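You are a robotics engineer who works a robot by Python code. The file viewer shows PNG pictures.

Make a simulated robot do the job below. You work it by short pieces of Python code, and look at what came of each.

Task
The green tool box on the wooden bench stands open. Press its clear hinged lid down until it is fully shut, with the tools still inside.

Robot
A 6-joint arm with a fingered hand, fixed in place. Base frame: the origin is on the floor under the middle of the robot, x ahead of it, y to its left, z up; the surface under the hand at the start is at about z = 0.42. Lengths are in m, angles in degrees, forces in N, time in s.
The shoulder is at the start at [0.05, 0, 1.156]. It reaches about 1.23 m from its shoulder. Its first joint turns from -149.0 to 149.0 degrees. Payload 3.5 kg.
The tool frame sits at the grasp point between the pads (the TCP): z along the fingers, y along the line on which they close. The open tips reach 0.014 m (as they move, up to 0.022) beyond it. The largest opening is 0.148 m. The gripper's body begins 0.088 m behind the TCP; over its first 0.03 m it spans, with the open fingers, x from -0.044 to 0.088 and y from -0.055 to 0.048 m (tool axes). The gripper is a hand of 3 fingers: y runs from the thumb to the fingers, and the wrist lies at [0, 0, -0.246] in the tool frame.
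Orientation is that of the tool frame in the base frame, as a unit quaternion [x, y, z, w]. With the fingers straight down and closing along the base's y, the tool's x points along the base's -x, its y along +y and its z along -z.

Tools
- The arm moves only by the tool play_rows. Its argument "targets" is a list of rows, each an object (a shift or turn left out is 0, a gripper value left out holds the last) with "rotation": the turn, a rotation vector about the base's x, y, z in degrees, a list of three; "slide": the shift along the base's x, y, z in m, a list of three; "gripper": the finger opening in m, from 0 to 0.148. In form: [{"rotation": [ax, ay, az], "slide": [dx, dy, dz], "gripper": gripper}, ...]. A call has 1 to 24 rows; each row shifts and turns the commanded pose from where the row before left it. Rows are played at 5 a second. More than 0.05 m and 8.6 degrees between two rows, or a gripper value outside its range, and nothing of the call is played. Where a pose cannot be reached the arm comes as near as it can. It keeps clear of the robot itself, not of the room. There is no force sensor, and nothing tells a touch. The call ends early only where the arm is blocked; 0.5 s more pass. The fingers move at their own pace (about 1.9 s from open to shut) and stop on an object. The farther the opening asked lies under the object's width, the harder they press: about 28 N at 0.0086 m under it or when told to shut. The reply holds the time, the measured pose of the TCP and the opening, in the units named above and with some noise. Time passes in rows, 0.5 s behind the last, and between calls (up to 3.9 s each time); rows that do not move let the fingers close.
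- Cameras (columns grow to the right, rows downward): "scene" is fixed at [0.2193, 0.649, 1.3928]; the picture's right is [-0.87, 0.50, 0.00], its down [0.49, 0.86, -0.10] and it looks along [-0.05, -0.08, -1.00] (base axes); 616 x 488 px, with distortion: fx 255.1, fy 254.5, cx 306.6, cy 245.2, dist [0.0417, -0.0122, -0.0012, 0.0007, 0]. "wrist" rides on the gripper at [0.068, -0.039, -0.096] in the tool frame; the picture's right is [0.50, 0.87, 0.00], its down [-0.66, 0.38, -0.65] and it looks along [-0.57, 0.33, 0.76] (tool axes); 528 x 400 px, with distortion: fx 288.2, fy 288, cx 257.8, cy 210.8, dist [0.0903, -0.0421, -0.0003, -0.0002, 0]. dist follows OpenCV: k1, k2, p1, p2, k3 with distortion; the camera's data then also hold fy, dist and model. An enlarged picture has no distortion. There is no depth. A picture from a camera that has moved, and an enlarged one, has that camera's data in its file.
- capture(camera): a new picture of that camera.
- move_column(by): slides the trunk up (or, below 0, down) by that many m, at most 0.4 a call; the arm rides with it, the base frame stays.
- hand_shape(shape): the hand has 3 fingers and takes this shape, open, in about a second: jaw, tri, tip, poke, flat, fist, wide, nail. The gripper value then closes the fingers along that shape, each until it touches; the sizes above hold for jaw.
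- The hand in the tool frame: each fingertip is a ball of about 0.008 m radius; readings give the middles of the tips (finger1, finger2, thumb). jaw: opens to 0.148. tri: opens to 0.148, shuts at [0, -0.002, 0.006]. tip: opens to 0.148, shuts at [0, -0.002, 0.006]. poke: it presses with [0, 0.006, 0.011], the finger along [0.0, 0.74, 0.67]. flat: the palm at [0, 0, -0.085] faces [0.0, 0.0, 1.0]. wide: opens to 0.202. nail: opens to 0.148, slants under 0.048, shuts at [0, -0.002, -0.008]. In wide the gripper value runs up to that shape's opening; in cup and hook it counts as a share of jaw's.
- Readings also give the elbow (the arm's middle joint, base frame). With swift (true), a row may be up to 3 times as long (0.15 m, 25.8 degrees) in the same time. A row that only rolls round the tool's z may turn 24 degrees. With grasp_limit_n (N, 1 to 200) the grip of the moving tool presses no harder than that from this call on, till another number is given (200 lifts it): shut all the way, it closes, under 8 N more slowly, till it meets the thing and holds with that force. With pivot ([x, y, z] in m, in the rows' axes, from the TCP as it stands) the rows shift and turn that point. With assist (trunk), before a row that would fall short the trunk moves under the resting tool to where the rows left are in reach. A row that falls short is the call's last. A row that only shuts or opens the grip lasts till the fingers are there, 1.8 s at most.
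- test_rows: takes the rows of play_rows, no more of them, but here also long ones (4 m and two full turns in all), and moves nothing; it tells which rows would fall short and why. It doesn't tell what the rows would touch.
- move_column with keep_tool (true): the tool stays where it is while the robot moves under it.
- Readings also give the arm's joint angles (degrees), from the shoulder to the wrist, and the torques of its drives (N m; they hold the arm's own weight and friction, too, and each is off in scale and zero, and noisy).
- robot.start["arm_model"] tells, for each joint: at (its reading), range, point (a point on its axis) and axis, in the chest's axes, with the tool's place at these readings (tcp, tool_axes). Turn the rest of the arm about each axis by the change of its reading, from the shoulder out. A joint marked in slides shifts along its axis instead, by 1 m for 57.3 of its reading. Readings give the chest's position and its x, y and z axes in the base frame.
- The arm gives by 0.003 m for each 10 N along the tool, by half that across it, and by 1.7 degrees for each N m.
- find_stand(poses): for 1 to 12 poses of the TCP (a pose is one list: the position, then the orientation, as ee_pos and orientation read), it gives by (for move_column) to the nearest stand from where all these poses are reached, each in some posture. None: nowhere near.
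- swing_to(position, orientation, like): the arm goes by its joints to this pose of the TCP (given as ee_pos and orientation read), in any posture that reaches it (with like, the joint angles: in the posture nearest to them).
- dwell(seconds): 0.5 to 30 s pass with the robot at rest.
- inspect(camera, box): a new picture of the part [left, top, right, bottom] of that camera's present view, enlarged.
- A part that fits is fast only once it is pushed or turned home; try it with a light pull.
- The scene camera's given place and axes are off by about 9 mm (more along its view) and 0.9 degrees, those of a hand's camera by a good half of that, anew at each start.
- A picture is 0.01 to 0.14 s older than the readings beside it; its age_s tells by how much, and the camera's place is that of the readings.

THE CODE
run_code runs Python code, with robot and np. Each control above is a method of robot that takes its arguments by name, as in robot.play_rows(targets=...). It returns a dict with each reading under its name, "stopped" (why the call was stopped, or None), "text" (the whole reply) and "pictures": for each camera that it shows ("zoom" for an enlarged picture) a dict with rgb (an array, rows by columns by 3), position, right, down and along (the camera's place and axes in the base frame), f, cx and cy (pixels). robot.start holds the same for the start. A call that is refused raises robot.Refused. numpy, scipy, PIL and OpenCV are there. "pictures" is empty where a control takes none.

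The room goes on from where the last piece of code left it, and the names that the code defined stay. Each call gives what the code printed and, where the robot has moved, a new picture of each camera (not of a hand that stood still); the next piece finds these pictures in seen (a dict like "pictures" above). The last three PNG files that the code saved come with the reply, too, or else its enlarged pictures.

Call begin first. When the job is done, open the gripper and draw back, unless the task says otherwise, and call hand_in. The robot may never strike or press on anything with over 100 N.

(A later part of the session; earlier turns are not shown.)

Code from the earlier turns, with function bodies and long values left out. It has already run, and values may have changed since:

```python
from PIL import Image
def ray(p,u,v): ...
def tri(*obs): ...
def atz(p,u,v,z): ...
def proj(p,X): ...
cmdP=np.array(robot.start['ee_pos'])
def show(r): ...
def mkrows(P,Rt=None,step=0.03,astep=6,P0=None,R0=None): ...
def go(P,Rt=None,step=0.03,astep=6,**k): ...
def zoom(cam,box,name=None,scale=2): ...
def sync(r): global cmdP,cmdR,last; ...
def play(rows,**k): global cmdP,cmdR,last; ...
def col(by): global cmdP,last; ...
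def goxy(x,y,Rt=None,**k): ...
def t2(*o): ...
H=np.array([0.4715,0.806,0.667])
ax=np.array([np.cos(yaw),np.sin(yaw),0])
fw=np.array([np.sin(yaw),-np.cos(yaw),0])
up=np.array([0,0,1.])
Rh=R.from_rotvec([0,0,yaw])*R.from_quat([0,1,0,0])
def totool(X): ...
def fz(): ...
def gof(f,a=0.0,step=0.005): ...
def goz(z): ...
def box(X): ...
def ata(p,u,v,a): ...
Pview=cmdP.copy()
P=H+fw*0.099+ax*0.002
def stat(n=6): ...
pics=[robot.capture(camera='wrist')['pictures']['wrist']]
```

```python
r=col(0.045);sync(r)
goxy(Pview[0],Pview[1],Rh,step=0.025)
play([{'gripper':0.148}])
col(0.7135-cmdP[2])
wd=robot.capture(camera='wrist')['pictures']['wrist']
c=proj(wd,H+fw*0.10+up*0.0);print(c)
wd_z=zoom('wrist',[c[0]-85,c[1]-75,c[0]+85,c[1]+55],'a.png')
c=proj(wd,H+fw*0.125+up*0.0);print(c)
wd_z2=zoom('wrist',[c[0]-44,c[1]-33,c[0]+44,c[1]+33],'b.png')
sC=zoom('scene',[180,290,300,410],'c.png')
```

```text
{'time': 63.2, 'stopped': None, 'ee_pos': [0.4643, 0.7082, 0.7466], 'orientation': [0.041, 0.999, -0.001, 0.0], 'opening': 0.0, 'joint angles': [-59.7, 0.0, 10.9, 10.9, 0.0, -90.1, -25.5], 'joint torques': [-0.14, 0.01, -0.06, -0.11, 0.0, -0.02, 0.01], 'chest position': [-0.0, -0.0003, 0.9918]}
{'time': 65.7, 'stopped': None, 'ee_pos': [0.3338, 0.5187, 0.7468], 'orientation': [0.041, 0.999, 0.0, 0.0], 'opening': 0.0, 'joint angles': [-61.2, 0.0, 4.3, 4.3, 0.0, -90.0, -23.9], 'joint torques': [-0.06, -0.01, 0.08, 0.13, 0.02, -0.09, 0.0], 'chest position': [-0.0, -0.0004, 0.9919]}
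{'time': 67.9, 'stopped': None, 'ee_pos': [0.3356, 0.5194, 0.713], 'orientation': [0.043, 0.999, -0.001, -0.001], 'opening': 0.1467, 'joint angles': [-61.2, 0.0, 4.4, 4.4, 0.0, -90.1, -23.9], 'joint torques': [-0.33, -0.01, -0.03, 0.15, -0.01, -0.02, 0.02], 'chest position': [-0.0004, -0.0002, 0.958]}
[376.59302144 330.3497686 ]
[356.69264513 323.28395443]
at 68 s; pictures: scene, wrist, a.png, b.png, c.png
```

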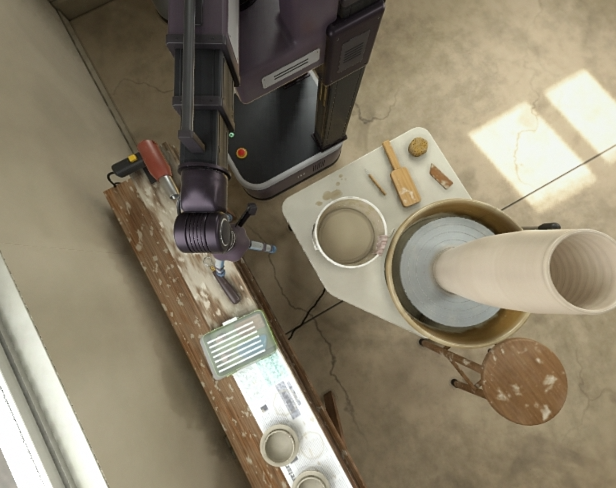

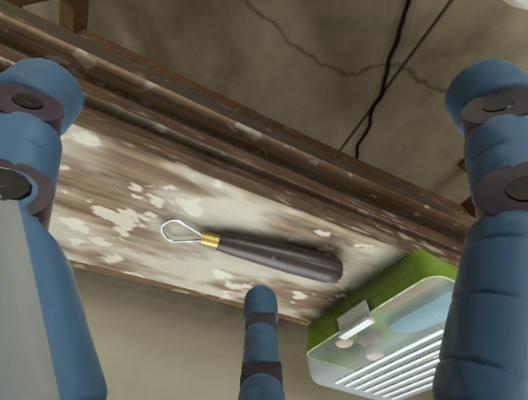

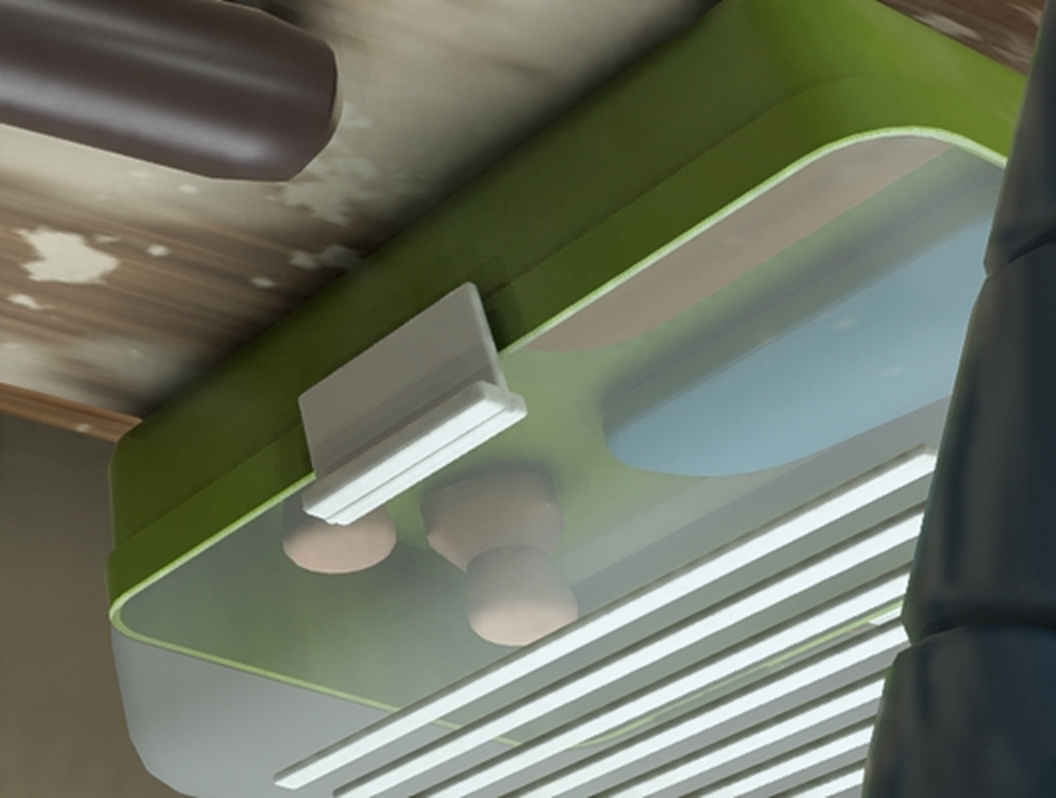

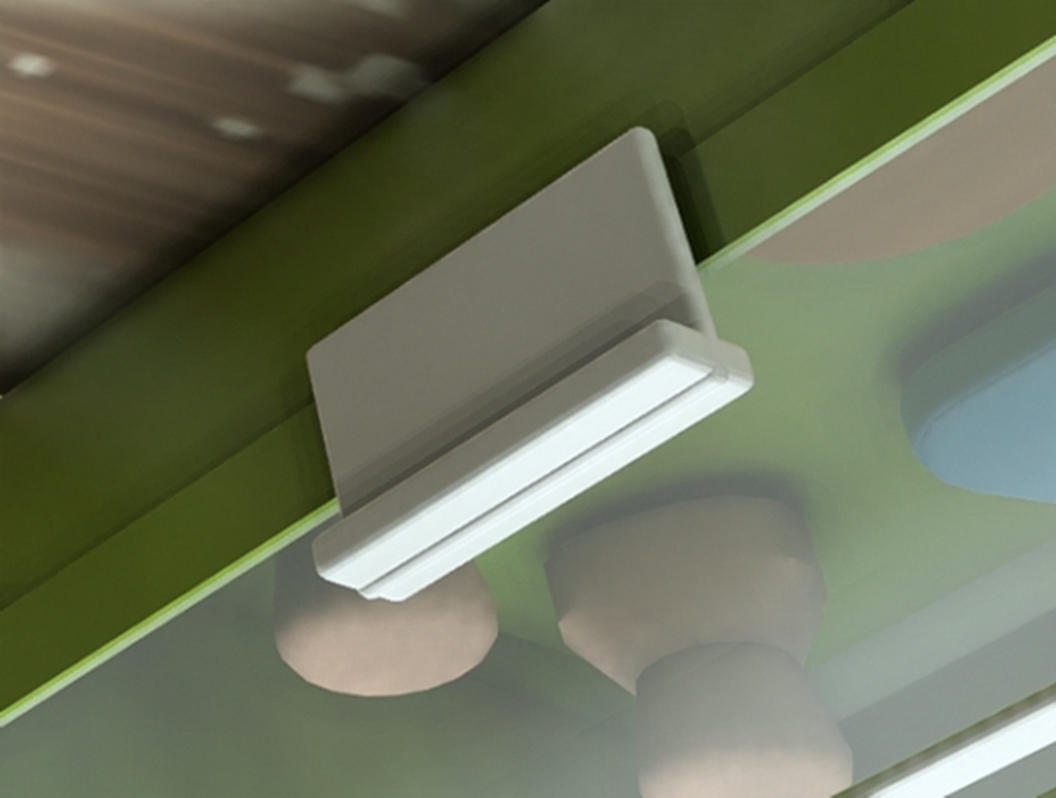

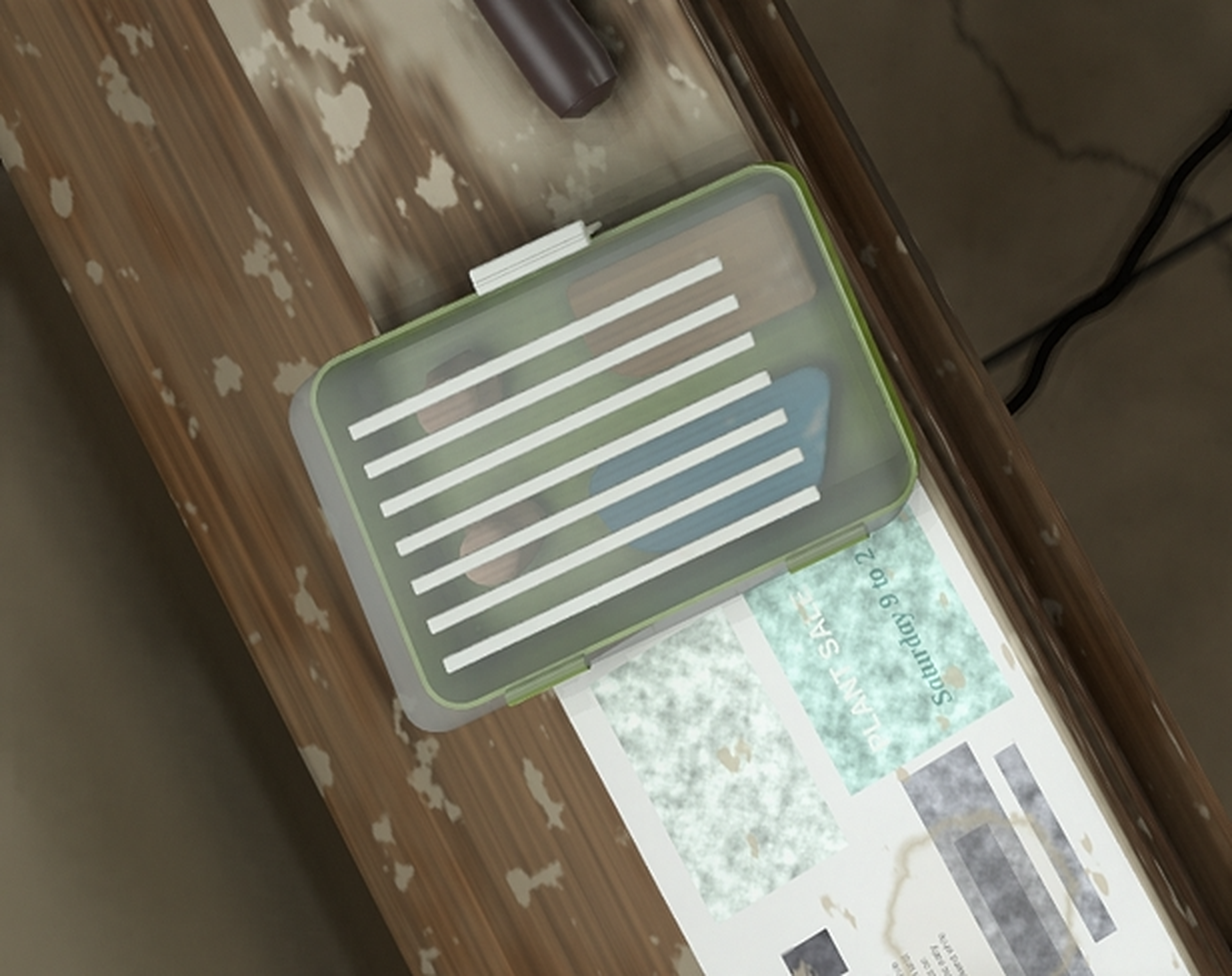

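```python
goxy(0.24,0.60,step=0.025)
goxy(0.24,0.68,step=0.025)
we=robot.capture(camera='wrist')['pictures']['wrist']
c=proj(we,H+fw*0.06-ax*0.085);print(c)
we_z=zoom('wrist',[c[0]-100,c[1]-75,c[0]+100,c[1]+75],'a.png')
Image.fromarray(we_z['rgb'][::-1,::-1]).resize((1056,800),Image.LANCZOS).save('a.png')
c=proj(we,H+fw*0.115-ax*0.085);print(c)
we_z2=zoom('wrist',[c[0]-44,c[1]-33,c[0]+44,c[1]+33])
Image.fromarray(we_z2['rgb'][::-1,::-1]).resize((1056,800),Image.LANCZOS).save('b.png')
```

```text
{'time': 69.6, 'stopped': None, 'ee_pos': [0.2411, 0.5974, 0.713], 'orientation': [0.043, 0.999, -0.001, -0.001], 'opening': 0.1467, 'joint angles': [-72.3, 0.0, 5.4, 5.4, 0.0, -90.1, -12.8], 'joint torques': [0.01, 0.0, -0.2, -0.18, 0.1, 0.03, -0.01], 'chest position': [-0.0004, 0.0008, 0.9595]}
{'time': 71.0, 'stopped': None, 'ee_pos': [0.2391, 0.6779, 0.7137], 'orientation': [0.043, 0.999, -0.001, -0.001], 'opening': 0.1467, 'joint angles': [-74.4, 0.0, 7.6, 7.6, 0.0, -90.1, -10.8], 'joint torques': [0.26, -0.02, -0.29, -0.31, 0.04, 0.06, -0.03], 'chest position': [-0.0004, 0.0009, 0.9595]}
[265.7017014  308.10278453]
[209.99128673 290.36614035]
at 71 s; pictures: scene, wrist, a.png, b.png
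```

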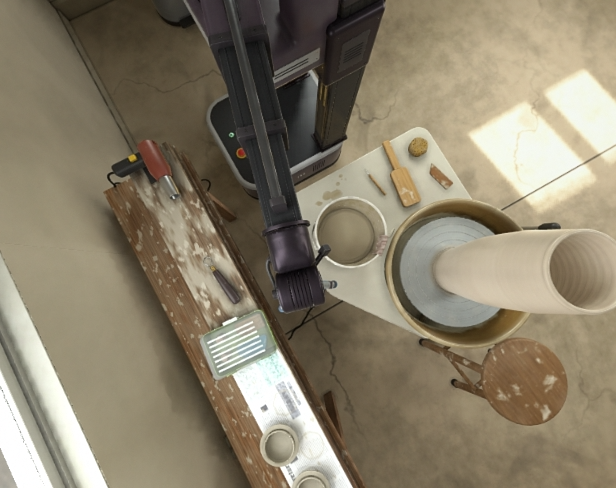

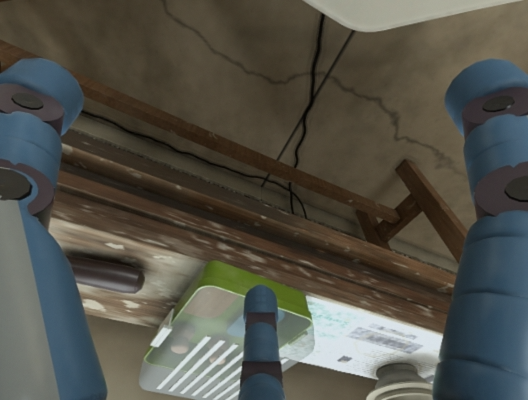

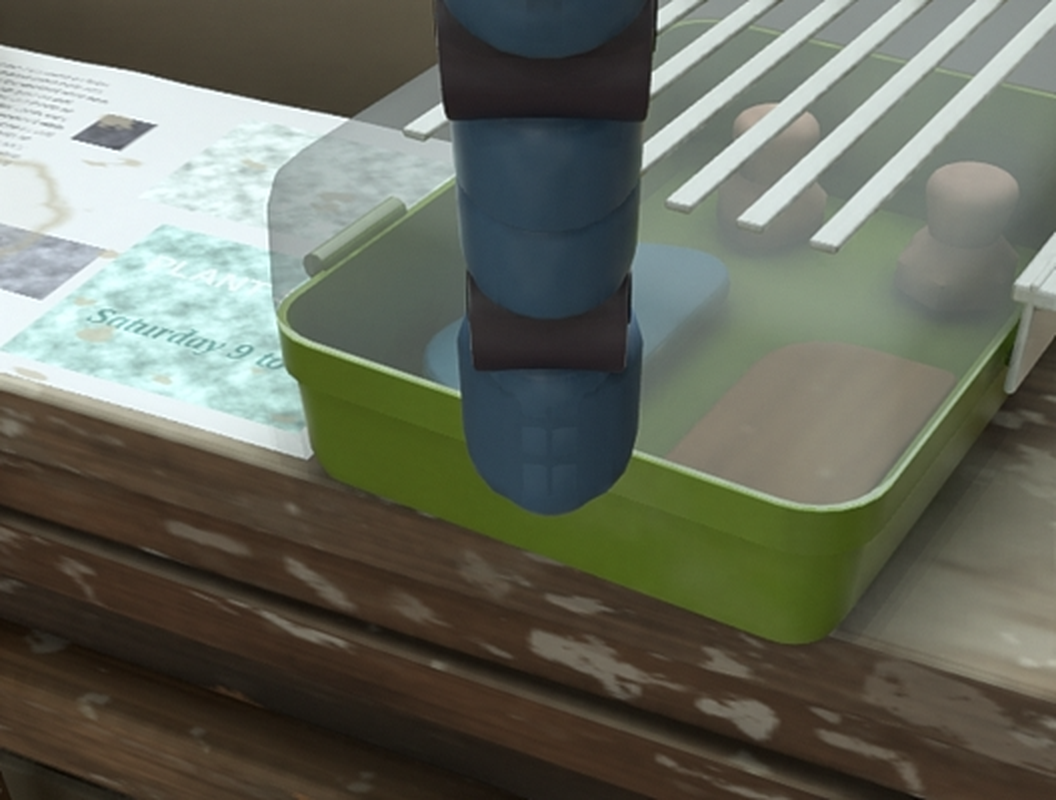

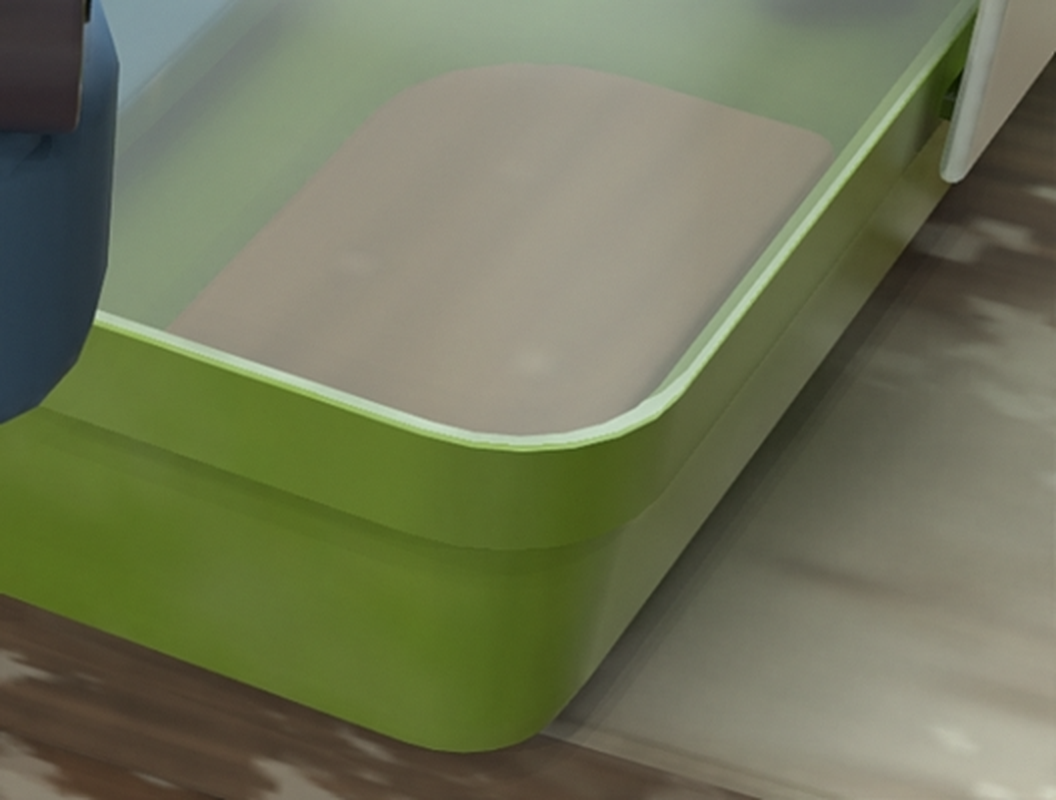

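```python
col(0.18)
goxy(0.20,0.56,step=0.025)
robot.dwell(seconds=2)
sD=zoom('scene',[180,290,300,410],'a.png',1)
```

```text
{'time': 73.5, 'stopped': None, 'ee_pos': [0.2401, 0.6788, 0.8944], 'orientation': [0.042, 0.999, -0.001, 0.0], 'opening': 0.1467, 'joint angles': [-74.3, 0.0, 7.6, 7.6, 0.0, -90.1, -10.8], 'joint torques': [0.22, -0.05, 0.05, 0.09, 0.0, -0.02, -0.02], 'chest position': [-0.0003, 0.0013, 1.1398]}
{'time': 75.3, 'stopped': None, 'ee_pos': [0.199, 0.5567, 0.8938], 'orientation': [0.043, 0.999, 0.0, 0.0], 'opening': 0.1467, 'joint angles': [-75.0, 0.0, 3.9, 3.9, 0.0, -90.0, -10.1], 'joint torques': [0.21, -0.02, 0.07, 0.1, 0.03, -0.11, 0.0], 'chest position': [-0.0004, 0.0012, 1.1394]}
at 77 s; pictures: scene, wrist, a.png
```

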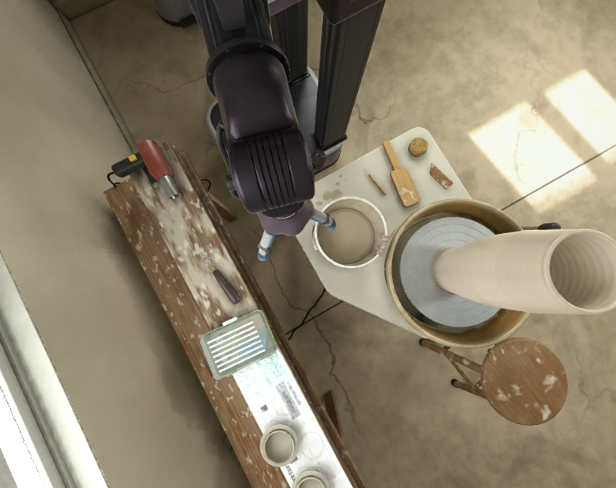

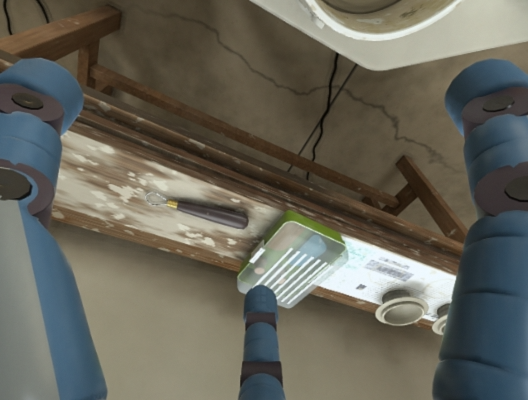

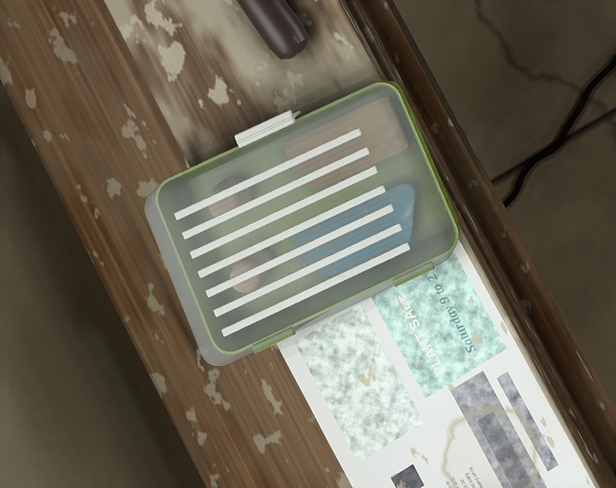

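Request:
hand_in()

```text
Handed in.
```

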